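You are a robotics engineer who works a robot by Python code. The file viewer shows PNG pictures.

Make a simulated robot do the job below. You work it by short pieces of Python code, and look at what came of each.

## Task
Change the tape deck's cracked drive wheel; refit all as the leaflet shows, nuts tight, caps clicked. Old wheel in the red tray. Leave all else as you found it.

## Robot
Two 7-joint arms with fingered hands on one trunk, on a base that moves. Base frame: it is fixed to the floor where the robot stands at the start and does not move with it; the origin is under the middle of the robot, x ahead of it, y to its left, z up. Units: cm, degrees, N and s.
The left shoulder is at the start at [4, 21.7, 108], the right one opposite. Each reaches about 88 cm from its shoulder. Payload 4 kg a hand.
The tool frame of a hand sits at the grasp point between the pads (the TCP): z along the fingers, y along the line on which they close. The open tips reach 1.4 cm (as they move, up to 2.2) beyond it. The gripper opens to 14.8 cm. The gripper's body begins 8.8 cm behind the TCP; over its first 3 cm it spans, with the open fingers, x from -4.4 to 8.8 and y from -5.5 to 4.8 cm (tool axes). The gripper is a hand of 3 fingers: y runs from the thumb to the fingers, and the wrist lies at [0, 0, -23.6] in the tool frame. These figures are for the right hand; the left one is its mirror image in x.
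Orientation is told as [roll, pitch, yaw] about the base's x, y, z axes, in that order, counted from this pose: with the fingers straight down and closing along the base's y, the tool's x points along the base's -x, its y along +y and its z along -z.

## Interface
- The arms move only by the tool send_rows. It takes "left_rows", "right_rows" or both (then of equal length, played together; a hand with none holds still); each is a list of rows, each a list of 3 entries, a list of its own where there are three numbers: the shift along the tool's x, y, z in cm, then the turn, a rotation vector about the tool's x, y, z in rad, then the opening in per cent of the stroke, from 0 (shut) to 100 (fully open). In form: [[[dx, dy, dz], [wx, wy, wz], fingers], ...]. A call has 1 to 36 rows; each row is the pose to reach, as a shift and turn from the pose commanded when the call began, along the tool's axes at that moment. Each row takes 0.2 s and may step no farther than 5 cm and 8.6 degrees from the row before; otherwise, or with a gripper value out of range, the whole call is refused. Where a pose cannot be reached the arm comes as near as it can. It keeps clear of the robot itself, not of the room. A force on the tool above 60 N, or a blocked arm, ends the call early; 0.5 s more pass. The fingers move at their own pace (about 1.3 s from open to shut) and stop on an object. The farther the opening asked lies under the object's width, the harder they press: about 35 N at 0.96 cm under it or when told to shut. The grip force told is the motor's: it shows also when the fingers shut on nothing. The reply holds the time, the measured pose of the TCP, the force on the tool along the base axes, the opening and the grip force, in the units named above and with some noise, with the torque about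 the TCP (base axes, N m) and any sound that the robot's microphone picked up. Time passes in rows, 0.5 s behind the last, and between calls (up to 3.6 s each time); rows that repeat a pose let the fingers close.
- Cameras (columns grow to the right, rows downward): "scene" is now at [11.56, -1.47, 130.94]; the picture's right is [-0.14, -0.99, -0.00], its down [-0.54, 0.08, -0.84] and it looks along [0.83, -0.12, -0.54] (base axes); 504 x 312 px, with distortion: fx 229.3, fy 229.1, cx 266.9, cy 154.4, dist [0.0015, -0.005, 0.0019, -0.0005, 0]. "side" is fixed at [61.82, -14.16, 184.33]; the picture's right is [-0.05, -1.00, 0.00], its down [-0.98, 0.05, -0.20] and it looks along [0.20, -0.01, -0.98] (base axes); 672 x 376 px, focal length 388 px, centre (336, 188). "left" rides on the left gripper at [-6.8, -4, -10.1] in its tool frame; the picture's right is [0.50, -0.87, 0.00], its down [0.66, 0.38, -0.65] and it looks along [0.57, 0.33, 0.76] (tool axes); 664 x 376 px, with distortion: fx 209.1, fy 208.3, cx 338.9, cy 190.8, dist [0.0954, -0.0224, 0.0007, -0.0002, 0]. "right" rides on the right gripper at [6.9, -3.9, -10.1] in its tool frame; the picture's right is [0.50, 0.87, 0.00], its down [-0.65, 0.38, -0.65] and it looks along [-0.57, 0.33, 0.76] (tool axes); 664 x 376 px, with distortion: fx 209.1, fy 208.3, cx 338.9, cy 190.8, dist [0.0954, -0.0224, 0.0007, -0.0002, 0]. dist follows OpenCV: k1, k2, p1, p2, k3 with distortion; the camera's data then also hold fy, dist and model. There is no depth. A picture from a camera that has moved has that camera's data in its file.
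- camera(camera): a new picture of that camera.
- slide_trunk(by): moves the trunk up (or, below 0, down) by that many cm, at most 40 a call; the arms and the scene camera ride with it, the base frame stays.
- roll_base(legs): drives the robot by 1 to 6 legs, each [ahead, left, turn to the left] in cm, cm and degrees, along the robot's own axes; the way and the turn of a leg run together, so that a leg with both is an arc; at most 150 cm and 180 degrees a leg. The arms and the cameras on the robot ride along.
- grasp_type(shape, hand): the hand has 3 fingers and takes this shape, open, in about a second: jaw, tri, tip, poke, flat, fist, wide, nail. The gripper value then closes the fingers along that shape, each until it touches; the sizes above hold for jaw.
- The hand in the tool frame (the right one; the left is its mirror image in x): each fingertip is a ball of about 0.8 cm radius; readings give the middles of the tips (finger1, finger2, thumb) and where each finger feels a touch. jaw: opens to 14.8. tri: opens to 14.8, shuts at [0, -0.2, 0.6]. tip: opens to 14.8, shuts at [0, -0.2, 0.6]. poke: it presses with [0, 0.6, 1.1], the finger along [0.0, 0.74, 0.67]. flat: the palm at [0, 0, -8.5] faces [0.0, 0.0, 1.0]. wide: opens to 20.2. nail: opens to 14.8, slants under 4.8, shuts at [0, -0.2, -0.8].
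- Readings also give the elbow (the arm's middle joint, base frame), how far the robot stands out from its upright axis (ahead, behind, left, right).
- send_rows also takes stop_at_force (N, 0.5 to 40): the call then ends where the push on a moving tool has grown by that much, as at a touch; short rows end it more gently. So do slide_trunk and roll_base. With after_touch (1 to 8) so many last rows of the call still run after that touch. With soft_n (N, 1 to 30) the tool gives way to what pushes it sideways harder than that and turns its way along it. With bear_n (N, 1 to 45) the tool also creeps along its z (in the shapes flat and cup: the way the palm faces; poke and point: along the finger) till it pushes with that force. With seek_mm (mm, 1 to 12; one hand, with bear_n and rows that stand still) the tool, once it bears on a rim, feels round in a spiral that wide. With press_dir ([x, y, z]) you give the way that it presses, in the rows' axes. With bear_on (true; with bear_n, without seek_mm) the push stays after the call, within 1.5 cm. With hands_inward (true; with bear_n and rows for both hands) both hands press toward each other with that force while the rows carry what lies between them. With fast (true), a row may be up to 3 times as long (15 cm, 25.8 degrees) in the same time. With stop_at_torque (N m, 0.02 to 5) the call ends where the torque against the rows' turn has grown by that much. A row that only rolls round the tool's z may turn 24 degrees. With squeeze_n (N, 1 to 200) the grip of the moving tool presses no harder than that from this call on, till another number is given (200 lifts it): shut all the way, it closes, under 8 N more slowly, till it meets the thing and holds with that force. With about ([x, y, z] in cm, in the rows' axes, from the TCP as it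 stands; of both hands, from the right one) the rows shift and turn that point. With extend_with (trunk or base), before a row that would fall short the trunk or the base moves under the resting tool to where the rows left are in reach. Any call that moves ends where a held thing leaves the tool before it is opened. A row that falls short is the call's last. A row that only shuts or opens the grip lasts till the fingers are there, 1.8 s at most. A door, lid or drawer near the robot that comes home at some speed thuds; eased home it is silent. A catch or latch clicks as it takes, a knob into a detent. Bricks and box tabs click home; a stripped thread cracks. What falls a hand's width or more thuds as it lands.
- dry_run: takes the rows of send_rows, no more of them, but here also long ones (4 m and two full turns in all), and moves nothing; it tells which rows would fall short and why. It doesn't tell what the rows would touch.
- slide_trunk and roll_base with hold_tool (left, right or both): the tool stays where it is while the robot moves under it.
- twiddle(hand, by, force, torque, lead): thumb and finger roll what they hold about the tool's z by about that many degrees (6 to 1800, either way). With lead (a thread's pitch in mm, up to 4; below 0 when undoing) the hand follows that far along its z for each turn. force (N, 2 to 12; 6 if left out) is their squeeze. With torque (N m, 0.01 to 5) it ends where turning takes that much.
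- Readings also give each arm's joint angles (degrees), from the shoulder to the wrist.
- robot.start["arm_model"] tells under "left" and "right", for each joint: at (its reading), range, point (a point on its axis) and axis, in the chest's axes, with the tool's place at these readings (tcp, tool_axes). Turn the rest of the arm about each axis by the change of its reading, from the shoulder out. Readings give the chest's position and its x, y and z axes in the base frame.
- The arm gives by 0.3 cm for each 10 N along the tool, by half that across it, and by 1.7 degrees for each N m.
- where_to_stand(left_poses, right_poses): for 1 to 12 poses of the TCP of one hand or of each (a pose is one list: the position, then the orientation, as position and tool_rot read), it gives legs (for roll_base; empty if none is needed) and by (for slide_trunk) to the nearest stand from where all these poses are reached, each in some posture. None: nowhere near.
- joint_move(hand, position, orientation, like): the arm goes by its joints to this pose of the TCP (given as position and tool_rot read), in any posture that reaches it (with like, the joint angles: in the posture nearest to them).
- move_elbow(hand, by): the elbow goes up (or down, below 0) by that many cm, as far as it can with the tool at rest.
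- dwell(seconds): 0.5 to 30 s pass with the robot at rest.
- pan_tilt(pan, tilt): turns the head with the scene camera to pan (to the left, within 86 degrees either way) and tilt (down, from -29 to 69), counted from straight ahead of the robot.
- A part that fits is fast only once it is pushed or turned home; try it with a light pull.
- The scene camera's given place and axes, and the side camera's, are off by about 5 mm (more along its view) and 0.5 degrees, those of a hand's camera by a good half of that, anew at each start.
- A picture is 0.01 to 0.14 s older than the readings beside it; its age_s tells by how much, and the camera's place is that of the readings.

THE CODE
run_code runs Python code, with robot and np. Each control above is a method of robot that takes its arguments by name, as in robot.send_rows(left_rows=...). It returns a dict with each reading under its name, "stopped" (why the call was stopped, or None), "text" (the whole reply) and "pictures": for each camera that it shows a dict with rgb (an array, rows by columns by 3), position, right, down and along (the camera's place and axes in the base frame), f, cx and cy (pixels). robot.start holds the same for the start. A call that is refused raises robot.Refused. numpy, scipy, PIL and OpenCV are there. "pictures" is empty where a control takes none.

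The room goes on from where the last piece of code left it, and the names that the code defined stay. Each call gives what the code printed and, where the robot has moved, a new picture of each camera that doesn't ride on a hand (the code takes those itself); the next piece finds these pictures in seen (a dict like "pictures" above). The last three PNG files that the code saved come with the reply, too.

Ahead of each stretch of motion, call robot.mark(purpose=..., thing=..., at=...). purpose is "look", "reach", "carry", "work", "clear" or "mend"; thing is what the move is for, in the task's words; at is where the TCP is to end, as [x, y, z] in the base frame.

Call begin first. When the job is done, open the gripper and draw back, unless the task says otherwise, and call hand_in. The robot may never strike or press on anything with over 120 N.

Request:
begin()

```text
The code runs in /workdir/runs/start0.
time_s: 0.0
left_position: [35.1, 15.09, 96.84]
left_tool_rot: [0.1, 0.1, -0.1]
left_wrist_force: [-0.2, -0.2, 0.2]
left_moment: [0.02, -0.02, 0.0]
left_width: 14.8
left_gripper_force: 0.1
left_shape: jaw
left_fingertips: [[-7.13, 4.13, 0.55], [7.1, 4.11, 0.61], [0.03, -8.23, 0.68]]
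left_joint angles: [101.8, 39.4, -76.7, 129.4, -113.0, 124.2, -40.5]
left_elbow: [33.18, 42.48, 114.87]
right_position: [32.74, -48.3, 92.45]
right_tool_rot: [0.1, 0.1, 0.1]
right_wrist_force: [-0.7, -0.4, 0.0]
right_moment: [0.0, -0.01, 0.03]
right_width: 14.78
right_gripper_force: 0.1
right_shape: jaw
right_fingertips: [[7.08, 4.09, 0.59], [-7.15, 4.1, 0.64], [0.06, -8.22, 0.57]]
right_joint angles: [67.1, 89.3, -50.5, 116.3, -131.5, 132.5, 69.2]
right_elbow: [7.2, -58.2, 108.65]
trunk travel left (down, up): [-25.0, 25.6]
robot x, y, heading: [0.41, 0.14, -0.3]
stands out: [44.6, 27.6, 49.4, 64.8]
chest position: [0.3, -0.12, 108.0]
chest axes: [[1.0, 0.0, -0.0033], [0.0, 1.0, 0.0012], [0.0033, -0.0012, 1.0]]
head pan, tilt: [-8.2, 32.7]
at 0 s; pictures: scene, side
```

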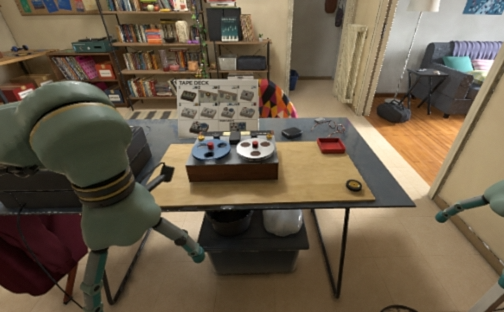

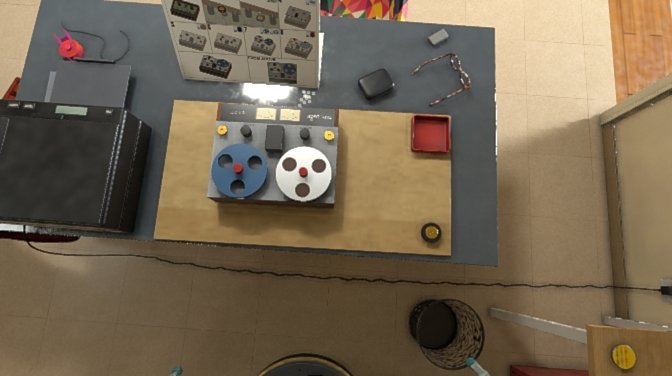

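```python
import numpy as np, cv2
from PIL import Image
print(robot.start.keys())
P=robot.start['pictures']
for k,v in P.items():
    print(k,{a:(b if a!='rgb' else b.shape) for a,b in v.items()})
def save(a,name,box=None,s=4):
    im=Image.fromarray(a)
    if box: im=im.crop(box)
    im=im.resize((int(im.width*s),int(im.height*s)),Image.BICUBIC)
    im.save(name)
save(P['scene']['rgb'],'a.png',(150,60,380,210),5)
save(P['side']['rgb'],'b.png',(150,0,480,260),4)
print(robot.start['arm_model'])
```

```text
dict_keys(['stopped', 'text', 'time_s', 'left_position', 'left_tool_rot', 'left_wrist_force', 'left_moment', 'left_width', 'left_gripper_force', 'left_shape', 'left_fingertips', 'left_joint angles', 'left_elbow', 'right_position', 'right_tool_rot', 'right_wrist_force', 'right_moment', 'right_width', 'right_gripper_force', 'right_shape', 'right_fingertips', 'right_joint angles', 'right_elbow', 'trunk travel left (down, up)', 'robot x, y, heading', 'stands out', 'chest position', 'chest axes', 'head pan, tilt', 'pictures', 'arm_model'])
scene {'position': array([ 11.56,  -1.47, 130.94]), 'right': array([-1.418e-01, -9.899e-01, -8.000e-04]), 'down': array([-0.5372,  0.0776, -0.8399]), 'along': array([ 0.8315, -0.1187, -0.5427]), 'f': 229.3, 'cx': 266.9, 'cy': 154.4, 'fy': 229.1, 'dist': array([ 0.0015, -0.005 ,  0.0019, -0.0005,  0.    ]), 'model': 'radial', 'age_s': 0.032, 'rgb': (312, 504, 3)}
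right {'position': array([ 25.86, -52.37, 102.61]), 'right': array([-4.998e-01,  8.661e-01,  7.000e-04]), 'down': array([0.6557, 0.3778, 0.6536]), 'along': array([ 0.5659,  0.3272, -0.7568]), 'f': 209.1, 'cx': 338.9, 'cy': 190.8, 'fy': 208.3, 'dist': array([ 0.0954, -0.0224,  0.0007, -0.0002,  0.    ]), 'model': 'radial', 'age_s': 0.043, 'rgb': (376, 664, 3)}
left {'position': array([ 41.89,  11.27, 107.01]), 'right': array([-0.4999, -0.866 , -0.    ]), 'down': array([-0.6539,  0.3774,  0.6557]), 'along': array([-0.5679,  0.3278, -0.7551]), 'f': 209.1, 'cx': 338.9, 'cy': 190.8, 'fy': 208.3, 'dist': array([ 0.0954, -0.0224,  0.0007, -0.0002,  0.    ]), 'model': 'radial', 'age_s': 0.026, 'rgb': (376, 664, 3)}
side {'position': array([ 61.82, -14.16, 184.33]), 'right': array([-0.0463, -0.9989,  0.    ]), 'down': array([-0.978 ,  0.0453, -0.2038]), 'along': array([ 0.2036, -0.0094, -0.979 ]), 'f': 388.4, 'cx': 336.0, 'cy': 188.0, 'age_s': 0.052, 'rgb': (376, 672, 3)}
{'left': {'at': [101.76, 39.41, -76.7, 129.41, -112.99, 124.15, -40.48], 'range': [[-66.0, 170.0], [-23.0, 147.0], [-147.0, 147.0], [2.0, 144.0], [-164.0, 164.0], [-164.0, 164.0], [-172.0, 172.0]], 'point': [[3.65, 14.77, 0.08], [3.65, 21.79, 0.07], [11.93, 28.75, 1.81], [32.93, 42.72, 6.95], [35.3, 34.02, 9.52], [34.37, 15.44, 12.78], [34.4, 15.43, 7.28]], 'axis': [[0.0, -1.0, 0.0012], [-0.2071, 0.0012, 0.9783], [-0.7559, -0.6351, -0.1592], [0.3444, -0.1789, -0.9216], [0.0497, 0.9838, -0.1724], [0.6557, 0.5634, 0.5026], [-0.0053, 0.0019, 1.0]], 'slides': [False, False, False, False, False, False, False], 'tcp': [34.49, 15.39, -10.79], 'tool_axes': [[-1.0, -0.0005, -0.0053], [-0.0004, 1.0, -0.0019], [0.0053, -0.0019, -1.0]]}, 'right': {'at': [67.09, 89.26, -50.48, 116.34, -131.48, 132.52, 69.24], 'range': [[-66.0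, 170.0], [-23.0, 147.0], [-147.0, 147.0], [2.0, 144.0], [-164.0, 164.0], [-164.0, 164.0], [-172.0, 172.0]], 'point': [[3.65, -14.51, 0.11], [3.65, -21.52, 0.12], [3.78, -32.48, 0.08], [6.96, -58.01, 0.85], [15.85, -56.67, 3.54], [31.95, -48.11, 8.47], [31.98, -48.12, 2.97]], 'axis': [[0.0, -1.0, 0.0012], [-0.3863, -0.0011, -0.9224], [0.012, -0.9999, -0.0038], [-0.2889, -0.0071, 0.9573], [0.8526, 0.4529, 0.2606], [0.3097, 0.809, -0.4997], [0.0055, -0.0015, -1.0]], 'slides': [False, False, False, False, False, False, False], 'tcp': [32.08, -48.15, -15.1], 'tool_axes': [[-1.0, 0.0, -0.0055], [0.0, 1.0, -0.0015], [0.0055, -0.0015, -1.0]]}}
at 0 s; pictures: a.png, b.png
```

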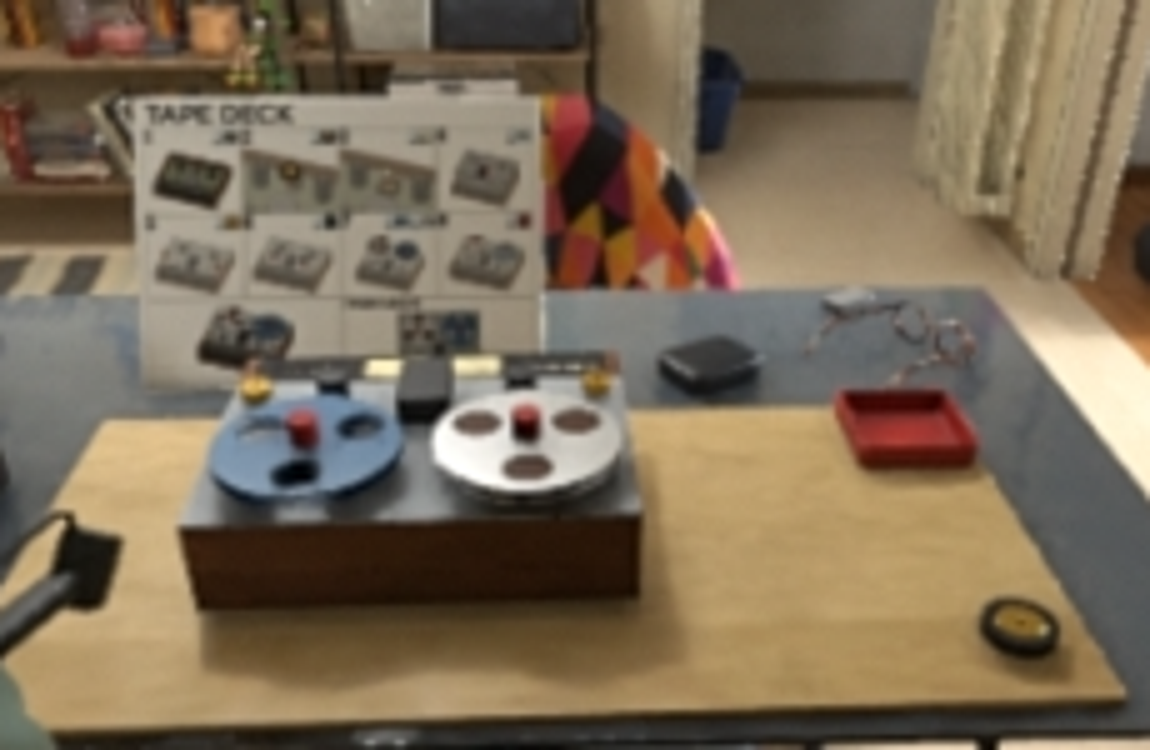

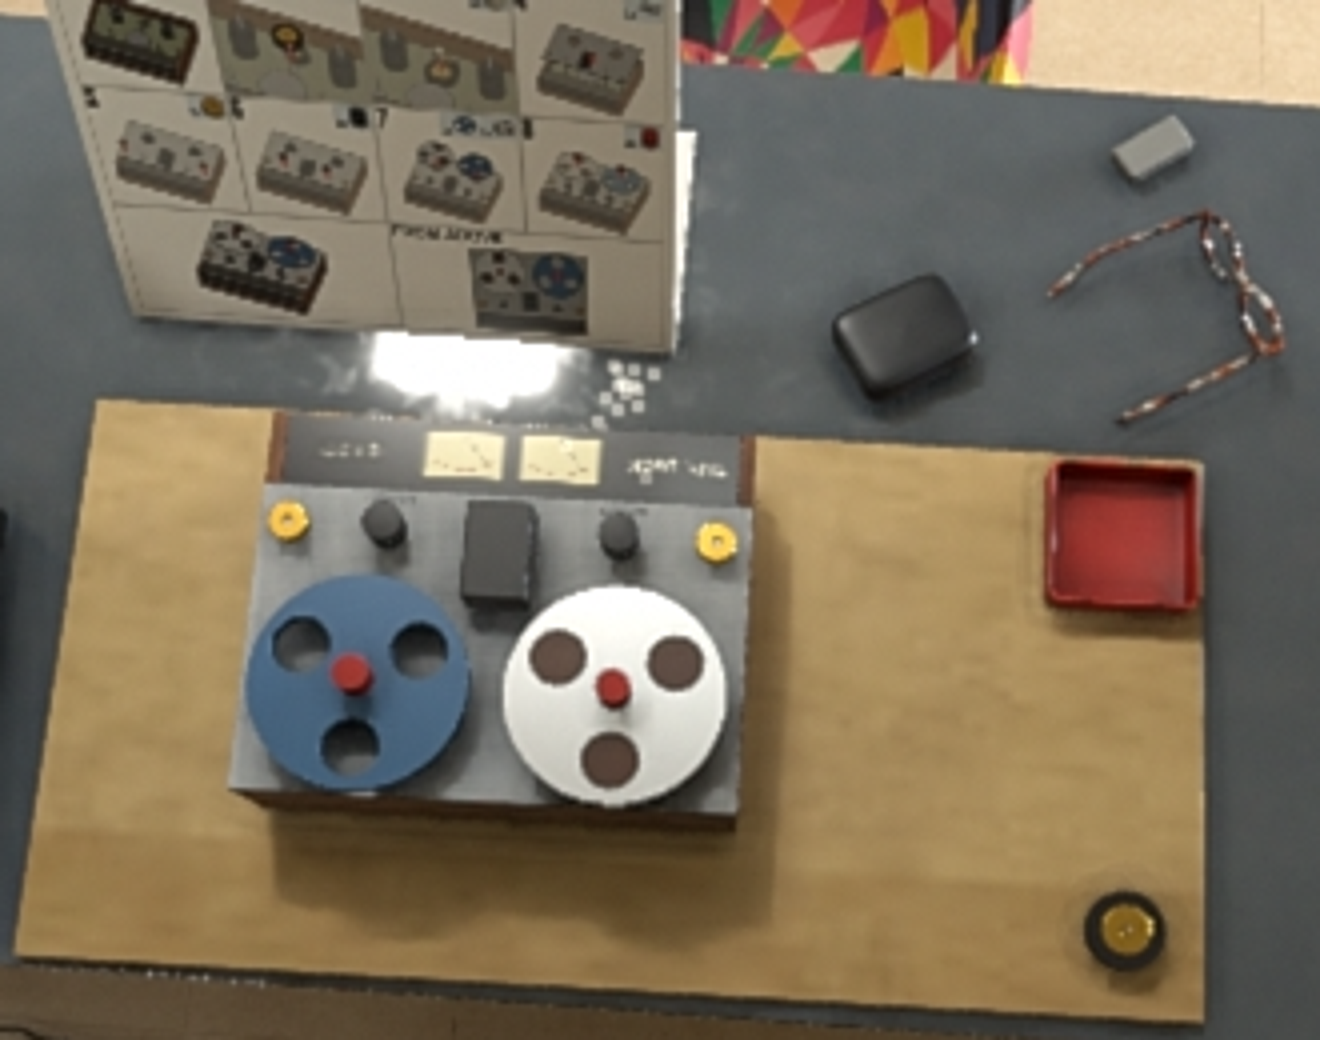

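```python
def cam(name,n=1):
    ims=[]
    for i in range(n):
        r=robot.camera(camera=name); p=r['pictures'][name]; ims.append(p['rgb'].astype(float))
    p=dict(p); p['rgb']=np.clip(np.mean(ims,0)+.5,0,255).astype(np.uint8); return p
def Kd(p):
    K=np.array([[p['f'],0,p['cx']],[0,p.get('fy',p['f']),p['cy']],[0,0,1.]])
    return K,np.array(p.get('dist',np.zeros(5)),float)
def Rc(p):
    return np.array([p['right'],p['down'],p['along']],float).T
def ray(p,uv):
    K,d=Kd(p)
    x=cv2.undistortPointsIter(np.array([[uv]],float),K,d,None,None,(cv2.TERM_CRITERIA_COUNT|cv2.TERM_CRITERIA_EPS,60,1e-10))[0,0]
    v=Rc(p)@np.array([x[0],x[1],1]); return np.array(p['position'],float),v/np.linalg.norm(v)
def atz(p,uv,z):
    o,v=ray(p,uv); return o+v*(z-o[2])/v[2]
def proj(p,X):
    K,d=Kd(p); X=np.atleast_2d(np.array(X,float))
    c=(X-np.array(p['position']))@Rc(p)
    return cv2.projectPoints(c,np.zeros(3),np.zeros(3),K,d)[0][:,0].squeeze()
def tri(*pu):
    A=np.zeros((3,3));b=np.zeros(3);rs=[]
    for p,uv in pu:
        o,v=ray(p,uv);M=np.eye(3)-np.outer(v,v);A+=M;b+=M@o;rs.append((o,M))
    X=np.linalg.solve(A,b); return X.round(2),[round(float(np.linalg.norm(M@(X-o))),2) for o,M in rs]
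sc=cam('scene',8); sd=cam('side',8)
def A(u,v): return (150+(u+.5)/5-.5,60+(v+.5)/5-.5)
def B(u,v): return (150+(u+.5)/4-.5,(v+.5)/4-.5)
for n,a,b in [('capL',(303,418),(351,674)),('capR',(526,411),(613,688)),('nutL',(257,383),(288,520)),('nutR',(596,379),(717,541)),('plateFL',(180,527),(230,789)),('plateFR',(641,515),(738,813)),('newwheel',(1021,623),(1127,930)),('boardFR',(1125,692),(1203,1022)),('boardBL',(103,421),(97,401)),('trayFL',(862,445),(1046,605)),('leafBR',(541,383),(672,350)),('leafBL',(142,388),(135,315))]:
    print(n,tri((sc,A(*a)),(sd,B(*b))))
save(sd['rgb'],'b.png',(160,0,330,95),8)
save(sc['rgb'],'a.png',(170,72,270,145),12)
```

```text
capL (array([88.18,  9.44, 88.03]), [0.44, 0.44])
capR (array([86.39, -7.2 , 88.24]), [0.36, 0.36])
nutL (array([99.87, 14.4 , 85.16]), [0.49, 0.49])
nutR (array([ 97.18, -14.19,  84.71]), [0.32, 0.32])
plateFL (array([82.01, 18.43, 83.32]), [0.56, 0.56])
plateFR (array([ 78.8 , -14.76,  83.19]), [0.31, 0.31])
newwheel (array([ 70.37, -41.24,  76.86]), [0.35, 0.35])
boardFR (array([ 63.95, -46.12,  75.49]), [0.25, 0.25])
boardBL (array([114.03,  31.97,  74.8 ]), [0.48, 0.48])
trayFL (array([ 93.56, -37.36,  78.26]), [0.34, 0.34])
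leafBR (array([116.39, -11.36,  74.29]), [0.31, 0.31])
leafBL (array([121.17,  29.57,  74.4 ]), [0.42, 0.42])
at 0 s; pictures: b.png, a.png
```

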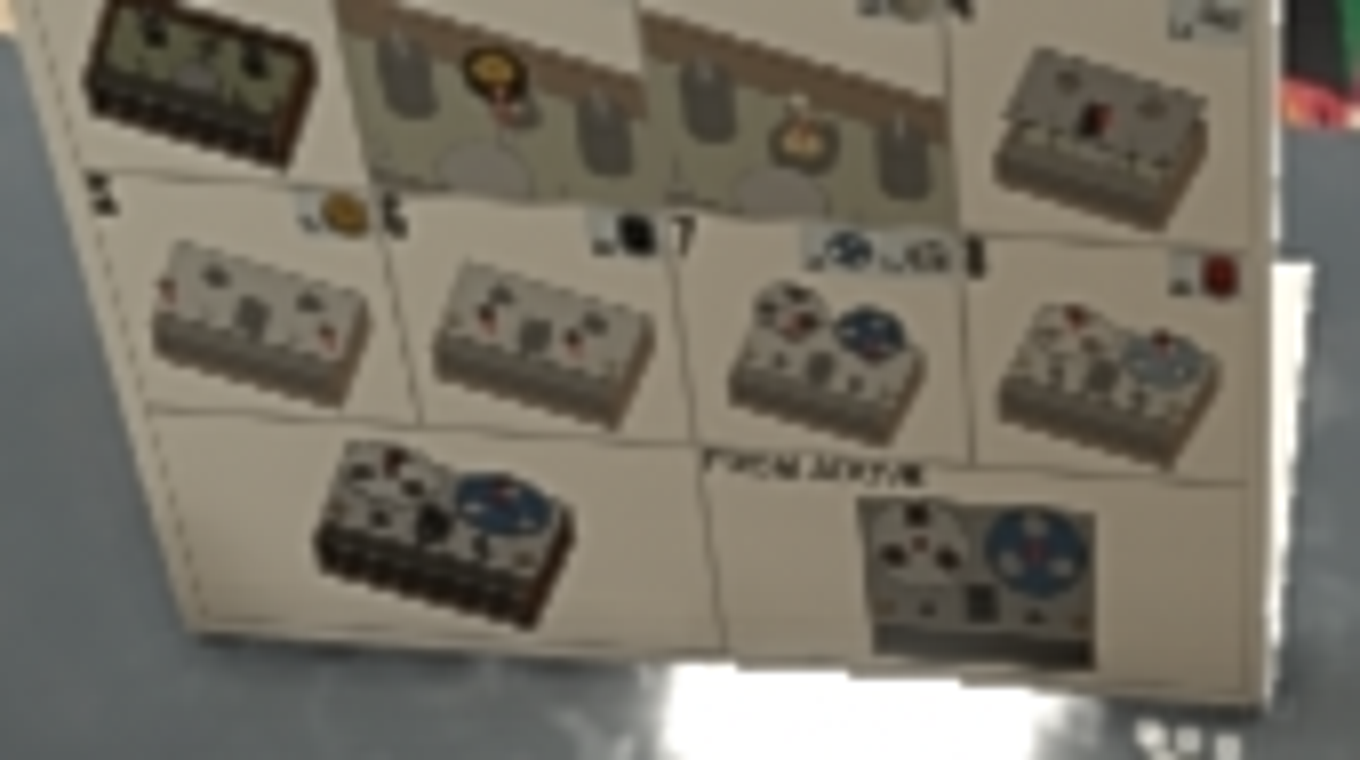

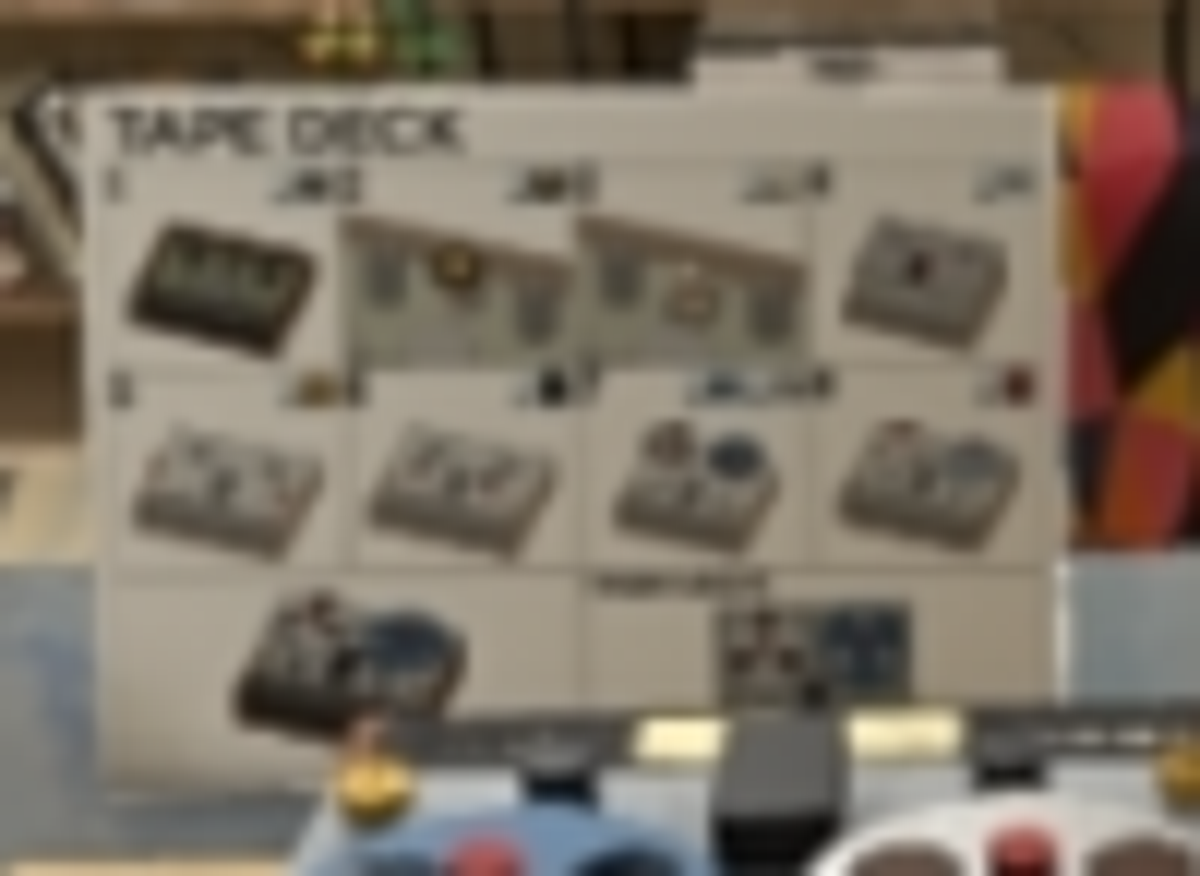

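```python
np.set_printoptions(precision=2,suppress=True,linewidth=150)
for n,uv in [('binFL',(215,274)),('binFR',(294,272)),('legR',(337,297)),('legL',(110,303)),('legRback',(310,208))]:
    print(n,atz(sc,uv,0))
for n,uv in [('tabFR',(497,265)),('tabF',(160,245)),('tabF0',(20,232)),('tabBR',(495,27)),('prFR',(135,232)),('prBR',(152,125))]:
    print(n,atz(sd,uv,74.4))
for n,uv in [('bFL',B(16,955)),('bFR',B(1203,1022)),('bBR',B(1203,461)),('bBL',B(97,401))]:
    print(n,atz(sd,uv,75.2))
for uv in [(260,375),(305,354),(352,375),(435,325),(470,335),(300,282),(100,258),(500,290)]:
    print(uv,atz(sd,uv,0),atz(sd,uv,30))
save(sc['rgb'],'a.png',None,2.5)
save(sd['rgb'],'b.png',None,2)
for nm in ['left','right']:
    p=cam(nm); save(p['rgb'],nm+'.png',None,1.5) if nm=='right' else None
```

```text
binFL [89.63 17.92  0.  ]
binFR [ 84.23 -27.84   0.  ]
legR [ 67.53 -47.36   0.  ]
legL [81.67 71.89  0.  ]
legRback [131.93 -52.24   0.  ]
tabFR [ 60.8  -58.86  74.4 ]
tabF [70.65 34.86 74.4 ]
tabF0 [76.13 74.53 74.4 ]
tabBR [134.33 -67.88  74.4 ]
prFR [74.63 42.08 74.4 ]
prBR [106.47  38.89  74.4 ]
bFL [72.51 36.37 75.2 ]
bFR [ 64.07 -45.98  75.2 ]
bBR [105.22 -50.37  75.2 ]
bBL [113.86  32.32  75.2 ]
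(260, 375) [17.63 21.41  0.  ] [24.82 15.62 30.  ]
(305, 354) [25.39  1.35  0.  ] [31.32 -1.18 30.  ]
(352, 375) [ 15.76 -19.08   0.  ] [ 23.25 -18.28  30.  ]
(435, 325) [ 34.95 -57.67   0.  ] [ 39.33 -50.59  30.  ]
(470, 335) [ 29.96 -72.96   0.  ] [ 35.15 -63.39  30.  ]
(300, 282) [56.66  2.72  0.  ] [57.5  -0.03 30.  ]
(100, 258) [71.89 95.76  0.  ] [70.25 77.87 30.  ]
(500, 290) [ 48.83 -89.01   0.  ] [ 50.94 -76.83  30.  ]
at 0 s; pictures: a.png, b.png, right.png
```

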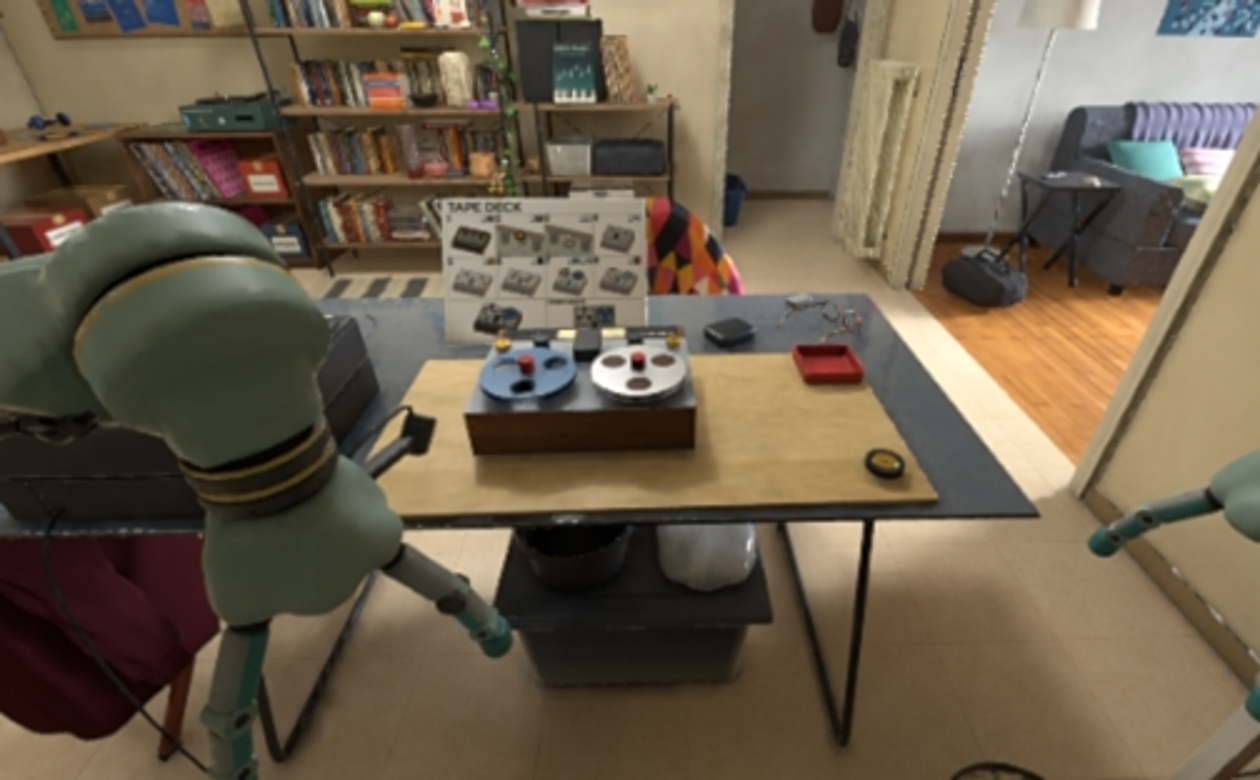

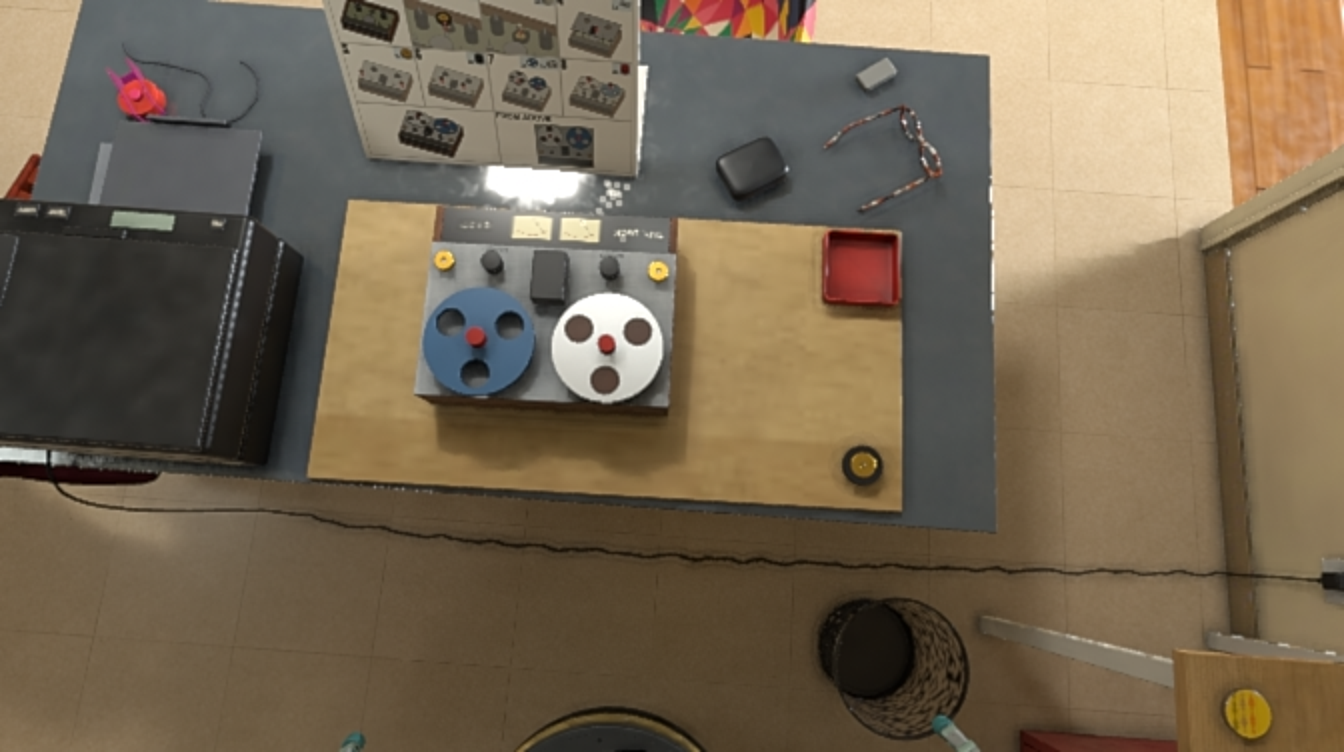

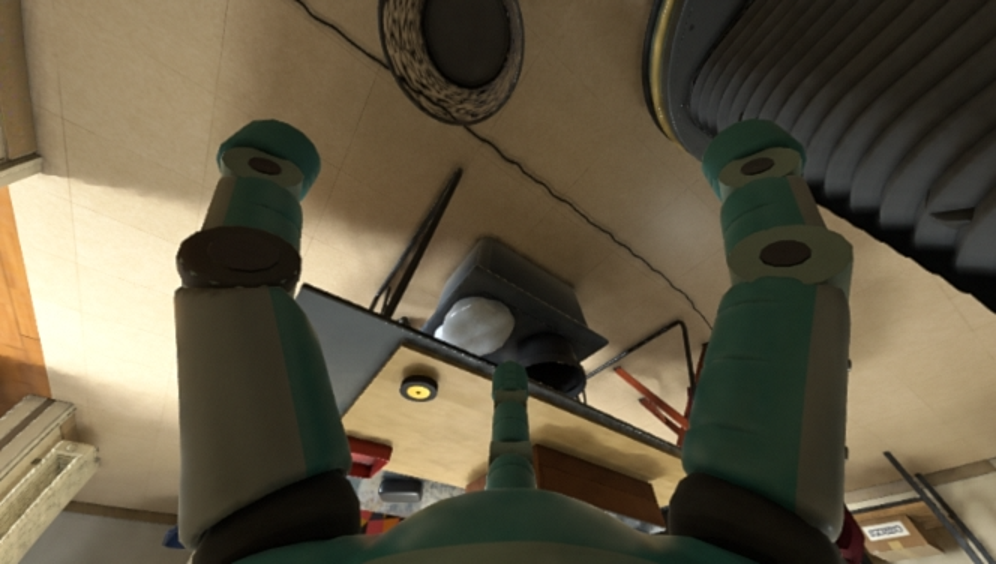

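```python
from scipy.spatial.transform import Rotation as Rot
from scipy.optimize import least_squares
AM=robot.start['arm_model']
R0=np.diag([-1.,1,-1])
def Rrpy(rpy): return Rot.from_euler('xyz',rpy,degrees=True).as_matrix()@R0
def rpyR(R): return Rot.from_matrix(R@R0.T).as_euler('xyz',degrees=True)
def fk(h,q):
    m=AM[h]; R=np.eye(3); t=np.zeros(3); pts=[]
    for i in range(7):
        a=np.array(m['axis'][i]);a=a/np.linalg.norm(a);p=np.array(m['point'][i])
        pts.append(R@p+t)
        Ri=Rot.from_rotvec(a*np.radians(q[i]-m['at'][i])).as_matrix()
        t=t+R@(p-Ri@p); R=R@Ri
    return R@np.array(m['tcp'])+t, R@np.array(m['tool_axes']).T, pts
def ik(h,p,R,q0,w=0.003):
    lo,hi=np.array(AM[h]['range']).T
    def f(q):
        a,b,_=fk(h,q); return np.r_[a-p,20*Rot.from_matrix(b@R.T).as_rotvec(),w*(q-q0)]
    s=least_squares(f,np.clip(q0,lo+2.1,hi-2.1),bounds=(lo+2,hi-2))
    return s.x,np.linalg.norm(s.fun[:6])
base=np.array([44,-3.]);hd=-5.7
Rb=Rot.from_euler('z',hd,degrees=True).as_matrix()
for cz in [108,120]:
  print('chest',cz)
  for h,pts in [('right',[(86.4,-7.2,88),(97.2,-14.2,84),(70.4,-41.2,76),(98,-42,77),(86,1,80),(85,-28,76)]),('left',[(88.2,9.4,88),(99.9,14.4,84),(96,0,86),(80,27,76),(100,27,76)])]:
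    for p in pts:
        pc=Rb.T@(np.array(p)-np.r_[base,cz])
        q,e=ik(h,pc,Rb.T@Rrpy([0,0,0]),np.array(AM[h]['at']))
        print(h,p,q.round(0),round(e,2),fk(h,q)[2][3].round(0))
pr=cam('right')
for uv in [(1.5*0+ 230,25),(330,100),(400,155),(450,195)]:
    print(atz(pr,uv,0))
```

```text
chest 108
right (86.4, -7.2, 88) [  78.   11.  -68.  104. -156.  146.  115.] 0.0 [ 39. -26.  -6.]
right (97.2, -14.2, 84) [  77.   15.  -69.   82. -155.  133.   97.] 0.0 [ 39. -28.  -7.]
right (70.4, -41.2, 76) [  42.   77.  -56.  135. -140.  106.  106.] 0.0 [ 12. -57.  -7.]
right (98, -42, 77) [  69.   41.  -64.   72. -149.  118.   71.] 0.0 [ 32. -43.  -9.]
right (86, 1, 80) [  69.   -0.  -73.   95. -162.  137.  121.] 0.0 [ 38. -19. -12.]
right (85, -28, 76) [  58.   42.  -62.  114. -157.  130.  101.] 0.0 [ 29. -44. -14.]
left (88.2, 9.4, 88) [  92.   40.  -86.  117. -124.  115.  -46.] 0.0 [33. 43.  1.]
left (99.9, 14.4, 84) [  90.   39.  -91.   90. -124.  108.  -68.] 0.0 [34. 42.  0.]
left (96, 0, 86) [  91.   22.  -89.   91. -125.  111.  -52.] 0.0 [39. 33.  1.]
left (80, 27, 76) [  77.   73.  -94.  132. -133.   97.  -53.] 0.0 [17. 56. -3.]
left (100, 27, 76) [  81.   51.  -92.   85. -124.   97.  -79.] 0.0 [28. 48. -4.]
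chest 120
right (86.4, -7.2, 88) [  64.   12.  -73.  103. -162.  134.  118.] 0.0 [ 37. -27. -15.]
right (97.2, -14.2, 84) [  64.   14.  -68.   77. -160.  121.   99.] 0.0 [ 37. -28. -15.]
right (70.4, -41.2, 76) [  25.   70.  -57.  124. -150.   92.  109.] 0.0 [ 12. -55. -13.]
right (98, -42, 77) [  57.   35.  -61.   61. -149.  102.   73.] 0.0 [ 31. -40. -16.]
right (86, 1, 80) [  59.    1.  -80.   88. -162.  120.  126.] 0.0 [ 35. -19. -18.]
right (85, -28, 76) [  44.   39.  -63.  105. -162.  115.  102.] 0.0 [ 26. -42. -20.]
left (88.2, 9.4, 88) [  78.   40.  -91.  115. -134.  104.  -41.] 0.0 [33. 43. -6.]
left (99.9, 14.4, 84) [  77.   37.  -92.   85. -128.   95.  -64.] 0.0 [34. 41. -7.]
left (96, 0, 86) [  79.   22.  -92.   88. -132.  101.  -48.] 0.0 [38. 32. -7.]
left (80, 27, 76) [  61.   67.  -98.  121. -142.   80.  -46.] 0.0 [18. 54. -8.]
left (100, 27, 76) [  68.   46.  -91.   75. -125.   83.  -77.] 0.0 [ 29.  46. -10.]
[ 52.09 -83.72   0.  ]
[ 56.08 -39.62   0.  ]
[62.48  8.34  0.  ]
[69.92 55.81  0.  ]
at 0 s; pictures: none, as the robot has not moved
```

```python
robot.mark(purpose='reach',thing='tape deck',at=[73,-54,100])
r=robot.slide_trunk(by=8); print(r['stopped'])
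r=robot.roll_base(legs=[[42.5,-0.8,-5.4]]); print(r['text'])
r=robot.pan_tilt(pan=3,tilt=47); print(r['text'])
```

```text
None
time_s: 5.1
left_position: [78.97, 9.5, 104.73]
left_tool_rot: [0.1, 0.3, -4.8]
left_wrist_force: [-1.0, 0.4, -1.8]
left_moment: [0.0, 0.01, -0.02]
left_width: 14.8
left_gripper_force: 0.2
left_shape: jaw
left_fingertips: [[-7.13, 4.13, 0.55], [7.1, 4.11, 0.61], [0.03, -8.23, 0.68]]
left_joint angles: [101.8, 39.4, -76.8, 129.2, -113.0, 124.2, -40.6]
left_elbow: [79.45, 37.02, 122.66]
right_position: [71.05, -53.62, 100.32]
right_tool_rot: [0.0, 0.3, -4.8]
right_wrist_force: [0.2, -0.5, 0.3]
right_moment: [0.0, 0.04, 0.03]
right_width: 14.78
right_gripper_force: 0.1
right_shape: jaw
right_fingertips: [[7.08, 4.09, 0.59], [-7.15, 4.1, 0.64], [0.06, -8.22, 0.57]]
right_joint angles: [68.7, 89.2, -52.0, 116.2, -131.5, 132.7, 69.0]
right_elbow: [44.98, -61.14, 116.79]
trunk travel left (down, up): [-32.9, 17.6]
robot x, y, heading: [42.59, -2.63, -4.9]
stands out: [44.8, 27.6, 49.3, 64.8]
chest position: [43.13, -2.76, 115.79]
chest axes: [[0.9963, -0.0855, -0.004], [0.0855, 0.9963, 0.0014], [0.0039, -0.0017, 1.0]]
head pan, tilt: [-8.2, 32.7]
time_s: 6.3
left_position: [78.98, 9.49, 104.73]
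left_tool_rot: [0.1, 0.2, -4.8]
left_wrist_force: [-0.8, -0.9, -0.1]
left_moment: [0.02, 0.0, 0.0]
left_width: 14.8
left_gripper_force: 0.0
left_shape: jaw
left_fingertips: [[-7.13, 4.13, 0.55], [7.1, 4.11, 0.61], [0.03, -8.23, 0.68]]
left_joint angles: [101.8, 39.4, -76.8, 129.3, -113.0, 124.2, -40.6]
left_elbow: [79.45, 37.02, 122.66]
right_position: [70.97, -53.61, 100.39]
right_tool_rot: [0.0, 0.2, -4.8]
right_wrist_force: [1.4, 0.2, 0.4]
right_moment: [0.04, 0.02, 0.01]
right_width: 14.78
right_gripper_force: 0.1
right_shape: jaw
right_fingertips: [[7.08, 4.09, 0.59], [-7.15, 4.1, 0.64], [0.06, -8.22, 0.57]]
right_joint angles: [68.7, 89.3, -52.0, 116.3, -131.5, 132.7, 69.0]
right_elbow: [44.98, -61.14, 116.79]
trunk travel left (down, up): [-32.9, 17.6]
robot x, y, heading: [42.58, -2.63, -4.9]
stands out: [44.7, 27.6, 49.4, 64.8]
chest position: [43.0, -2.74, 115.73]
chest axes: [[0.9963, -0.0855, -0.0033], [0.0855, 0.9963, 0.0012], [0.0032, -0.0015, 1.0]]
head pan, tilt: [2.9, 47.1]
at 6 s; pictures: scene, side
```

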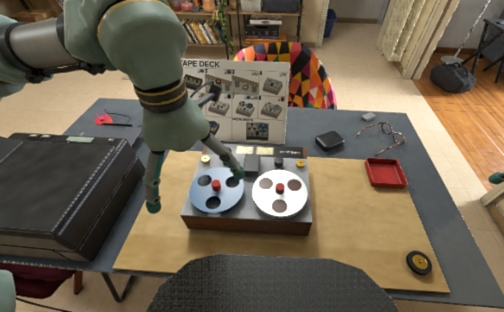

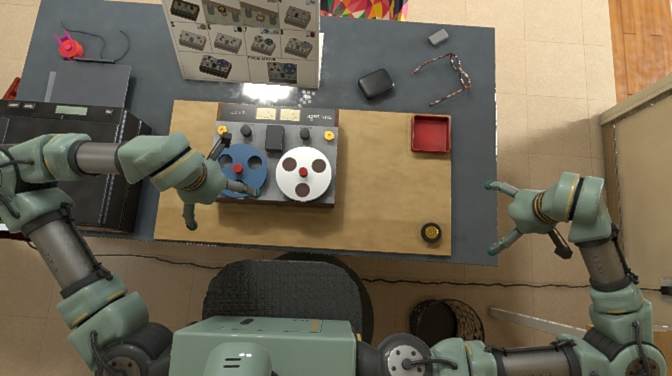

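```python
sc1=cam('scene',8); L1=cam('left',4); R1=cam('right',4)
save(sc1['rgb'],'a.png',(170,50,330,240),7)
save(L1['rgb'],'b.png',None,2)
save(R1['rgb'],'c.png',None,2)
for p in (sc1,L1,R1): print({a:b for a,b in p.items() if a in('position','right','down','along')})
```

```text
{'position': array([ 53.19,  -3.28, 136.6 ]), 'right': array([-0.03, -1.  , -0.  ]), 'down': array([-0.73,  0.03, -0.68]), 'along': array([ 0.68, -0.02, -0.73])}
{'position': array([ 85.37,   4.93, 114.84]), 'right': array([-0.57, -0.82, -0.  ]), 'down': array([-0.62,  0.43,  0.66]), 'along': array([-0.54,  0.38, -0.75])}
{'position': array([ 63.92, -57.02, 110.51]), 'right': array([-0.42,  0.91,  0.  ]), 'down': array([0.69, 0.32, 0.65]), 'along': array([ 0.59,  0.28, -0.76])}
at 6 s; pictures: a.png, b.png, c.png
```

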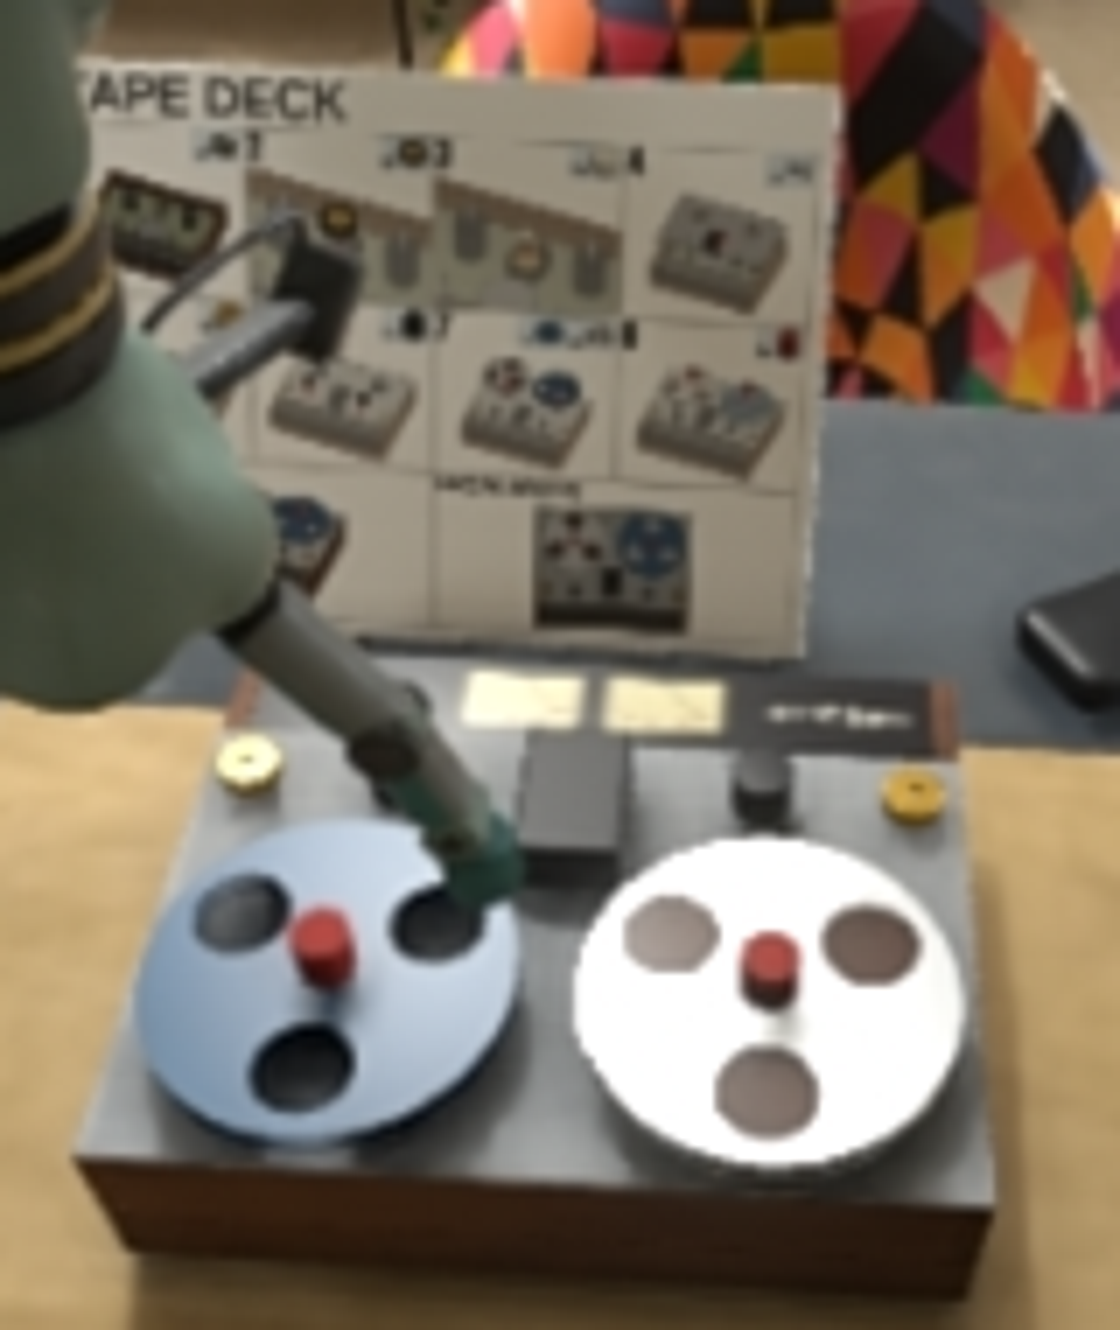

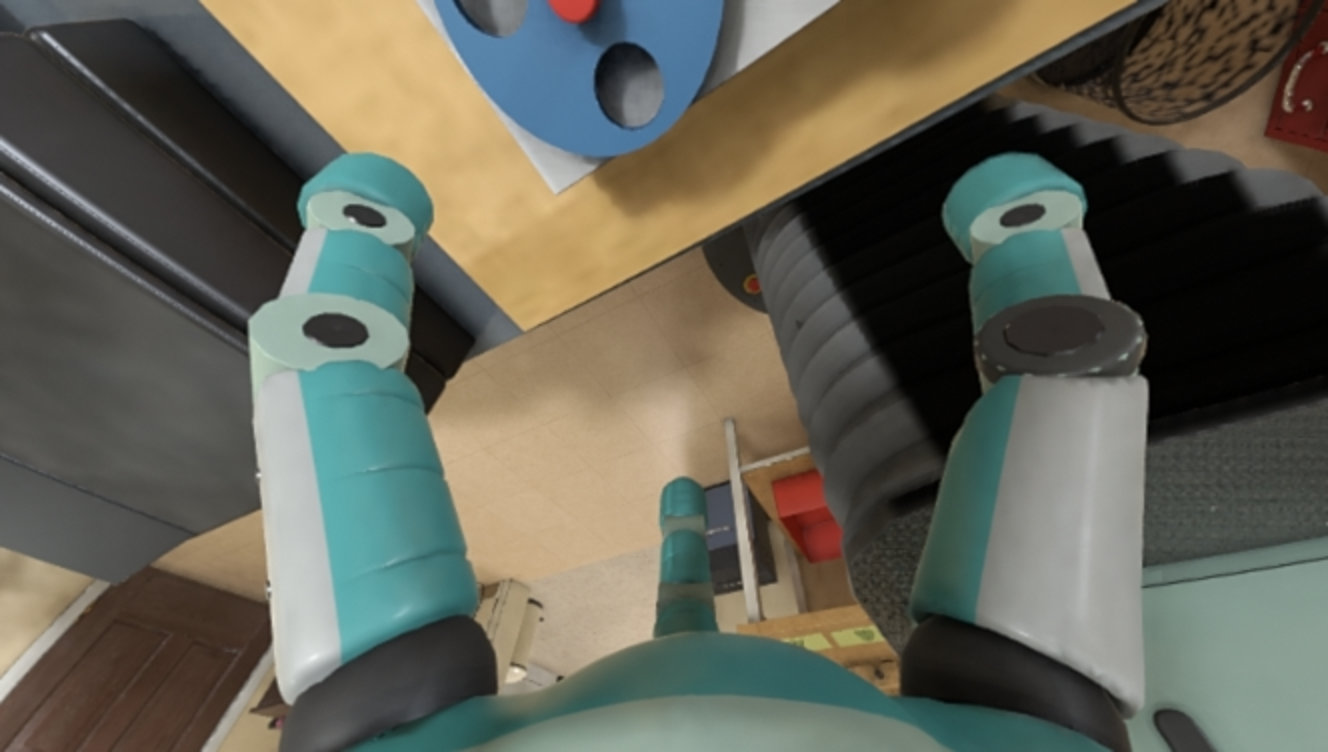

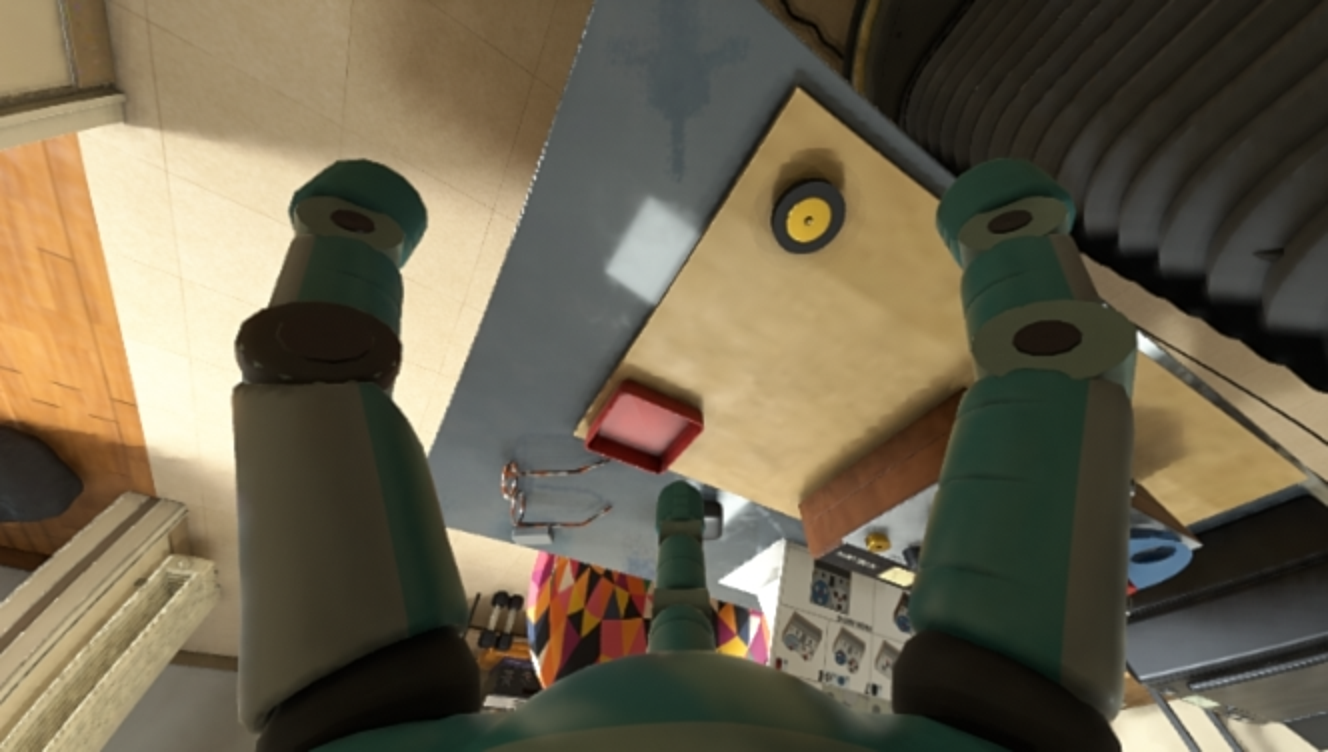

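```python
def C(u,v): return (170+(u+.5)/7-.5,50+(v+.5)/7-.5)
def H(u,v,s=2): return ((u+.5)/s-.5,(v+.5)/s-.5)
print('capL',tri((sc,A(303,418)),(sd,B(351,674)),(sc1,C(322,932)),(L1,H(574,-1))))
print('capL',tri((sc,A(303,418)),(sc1,C(322,932))))
print('capR',tri((sc,A(526,411)),(sd,B(613,688)),(sc1,C(771,957))))
print('nutL',tri((sc,A(257,383)),(sd,B(288,520)),(sc1,C(247,760))))
print('nutR',tri((sc,A(596,379)),(sd,B(717,541)),(sc1,C(915,790)),(R1,H(877,543))))
print('knobR',tri((sd,B(618,530)),(sc1,C(763,768))))
print('plateFL',tri((sc,A(180,527)),(sd,B(230,789)),(sc1,C(76,1160)),(L1,H(557,193))))
print('plateFL',tri((sc1,C(76,1160)),(L1,H(557,193))))
print('plateFR',tri((sc,A(641,515)),(sd,B(738,813)),(sc1,C(994,1206))))
print('hole',tri((sd,B(350,746)),(sc1,C(303,1066)),(L1,H(629,86))))
print('hole',tri((sc1,C(303,1066)),(L1,H(629,86))))
print('newwheel',tri((sc,A(1021,623)),(sd,B(1127,930)),(R1,H(810,219))))
print('boardFL',tri((sd,B(16,955)),(sc1,(113,268)),(L1,H(526,331))))
print('boardFR',tri((sc,A(1125,692)),(sd,B(1203,1022)),(sc1,(449,292)),(R1,H(798,87))))
r=robot.camera(camera='side'); print(r.keys()); print(r['text'])
save(sc1['rgb'],'a.png',(0,90,200,312),5)
save(sd['rgb'],'b.png',(0,60,200,260),5)
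```

```text
capL (array([88.16,  9.13, 88.19]), [0.26, 0.71, 0.41, 0.26])
capL (array([89.02,  9.07, 87.43]), [0.06, 0.06])
capR (array([86.45, -7.34, 88.33]), [0.28, 0.49, 0.31])
nutL (array([99.91, 14.24, 85.12]), [0.32, 0.65, 0.34])
nutR (array([ 97.7 , -14.49,  84.16]), [0.22, 0.66, 0.37, 0.33])
knobR (array([97.48, -7.75, 86.65]), [0.41, 0.41])
plateFL (array([82.22, 18.15, 83.05]), [0.19, 0.93, 0.29, 0.47])
plateFL (array([82.29, 17.75, 83.07]), [0.1, 0.1])
plateFR (array([ 78.93, -14.9 ,  83.29]), [0.27, 0.45, 0.39])
hole (array([84.02,  9.57, 86.3 ]), [0.79, 0.28, 0.52])
hole (array([84.17,  9.25, 85.98]), [0.11, 0.11])
newwheel (array([ 70.69, -41.74,  76.06]), [0.41, 0.6, 0.39])
boardFL (array([72.81, 36.11, 73.65]), [0.9, 0.59, 0.5])
boardFR (array([ 64.41, -47.01,  74.29]), [0.46, 0.8, 0.28, 0.72])
dict_keys(['stopped', 'text', 'taken', 'pictures'])
taken
at 6 s; pictures: a.png, b.png
```

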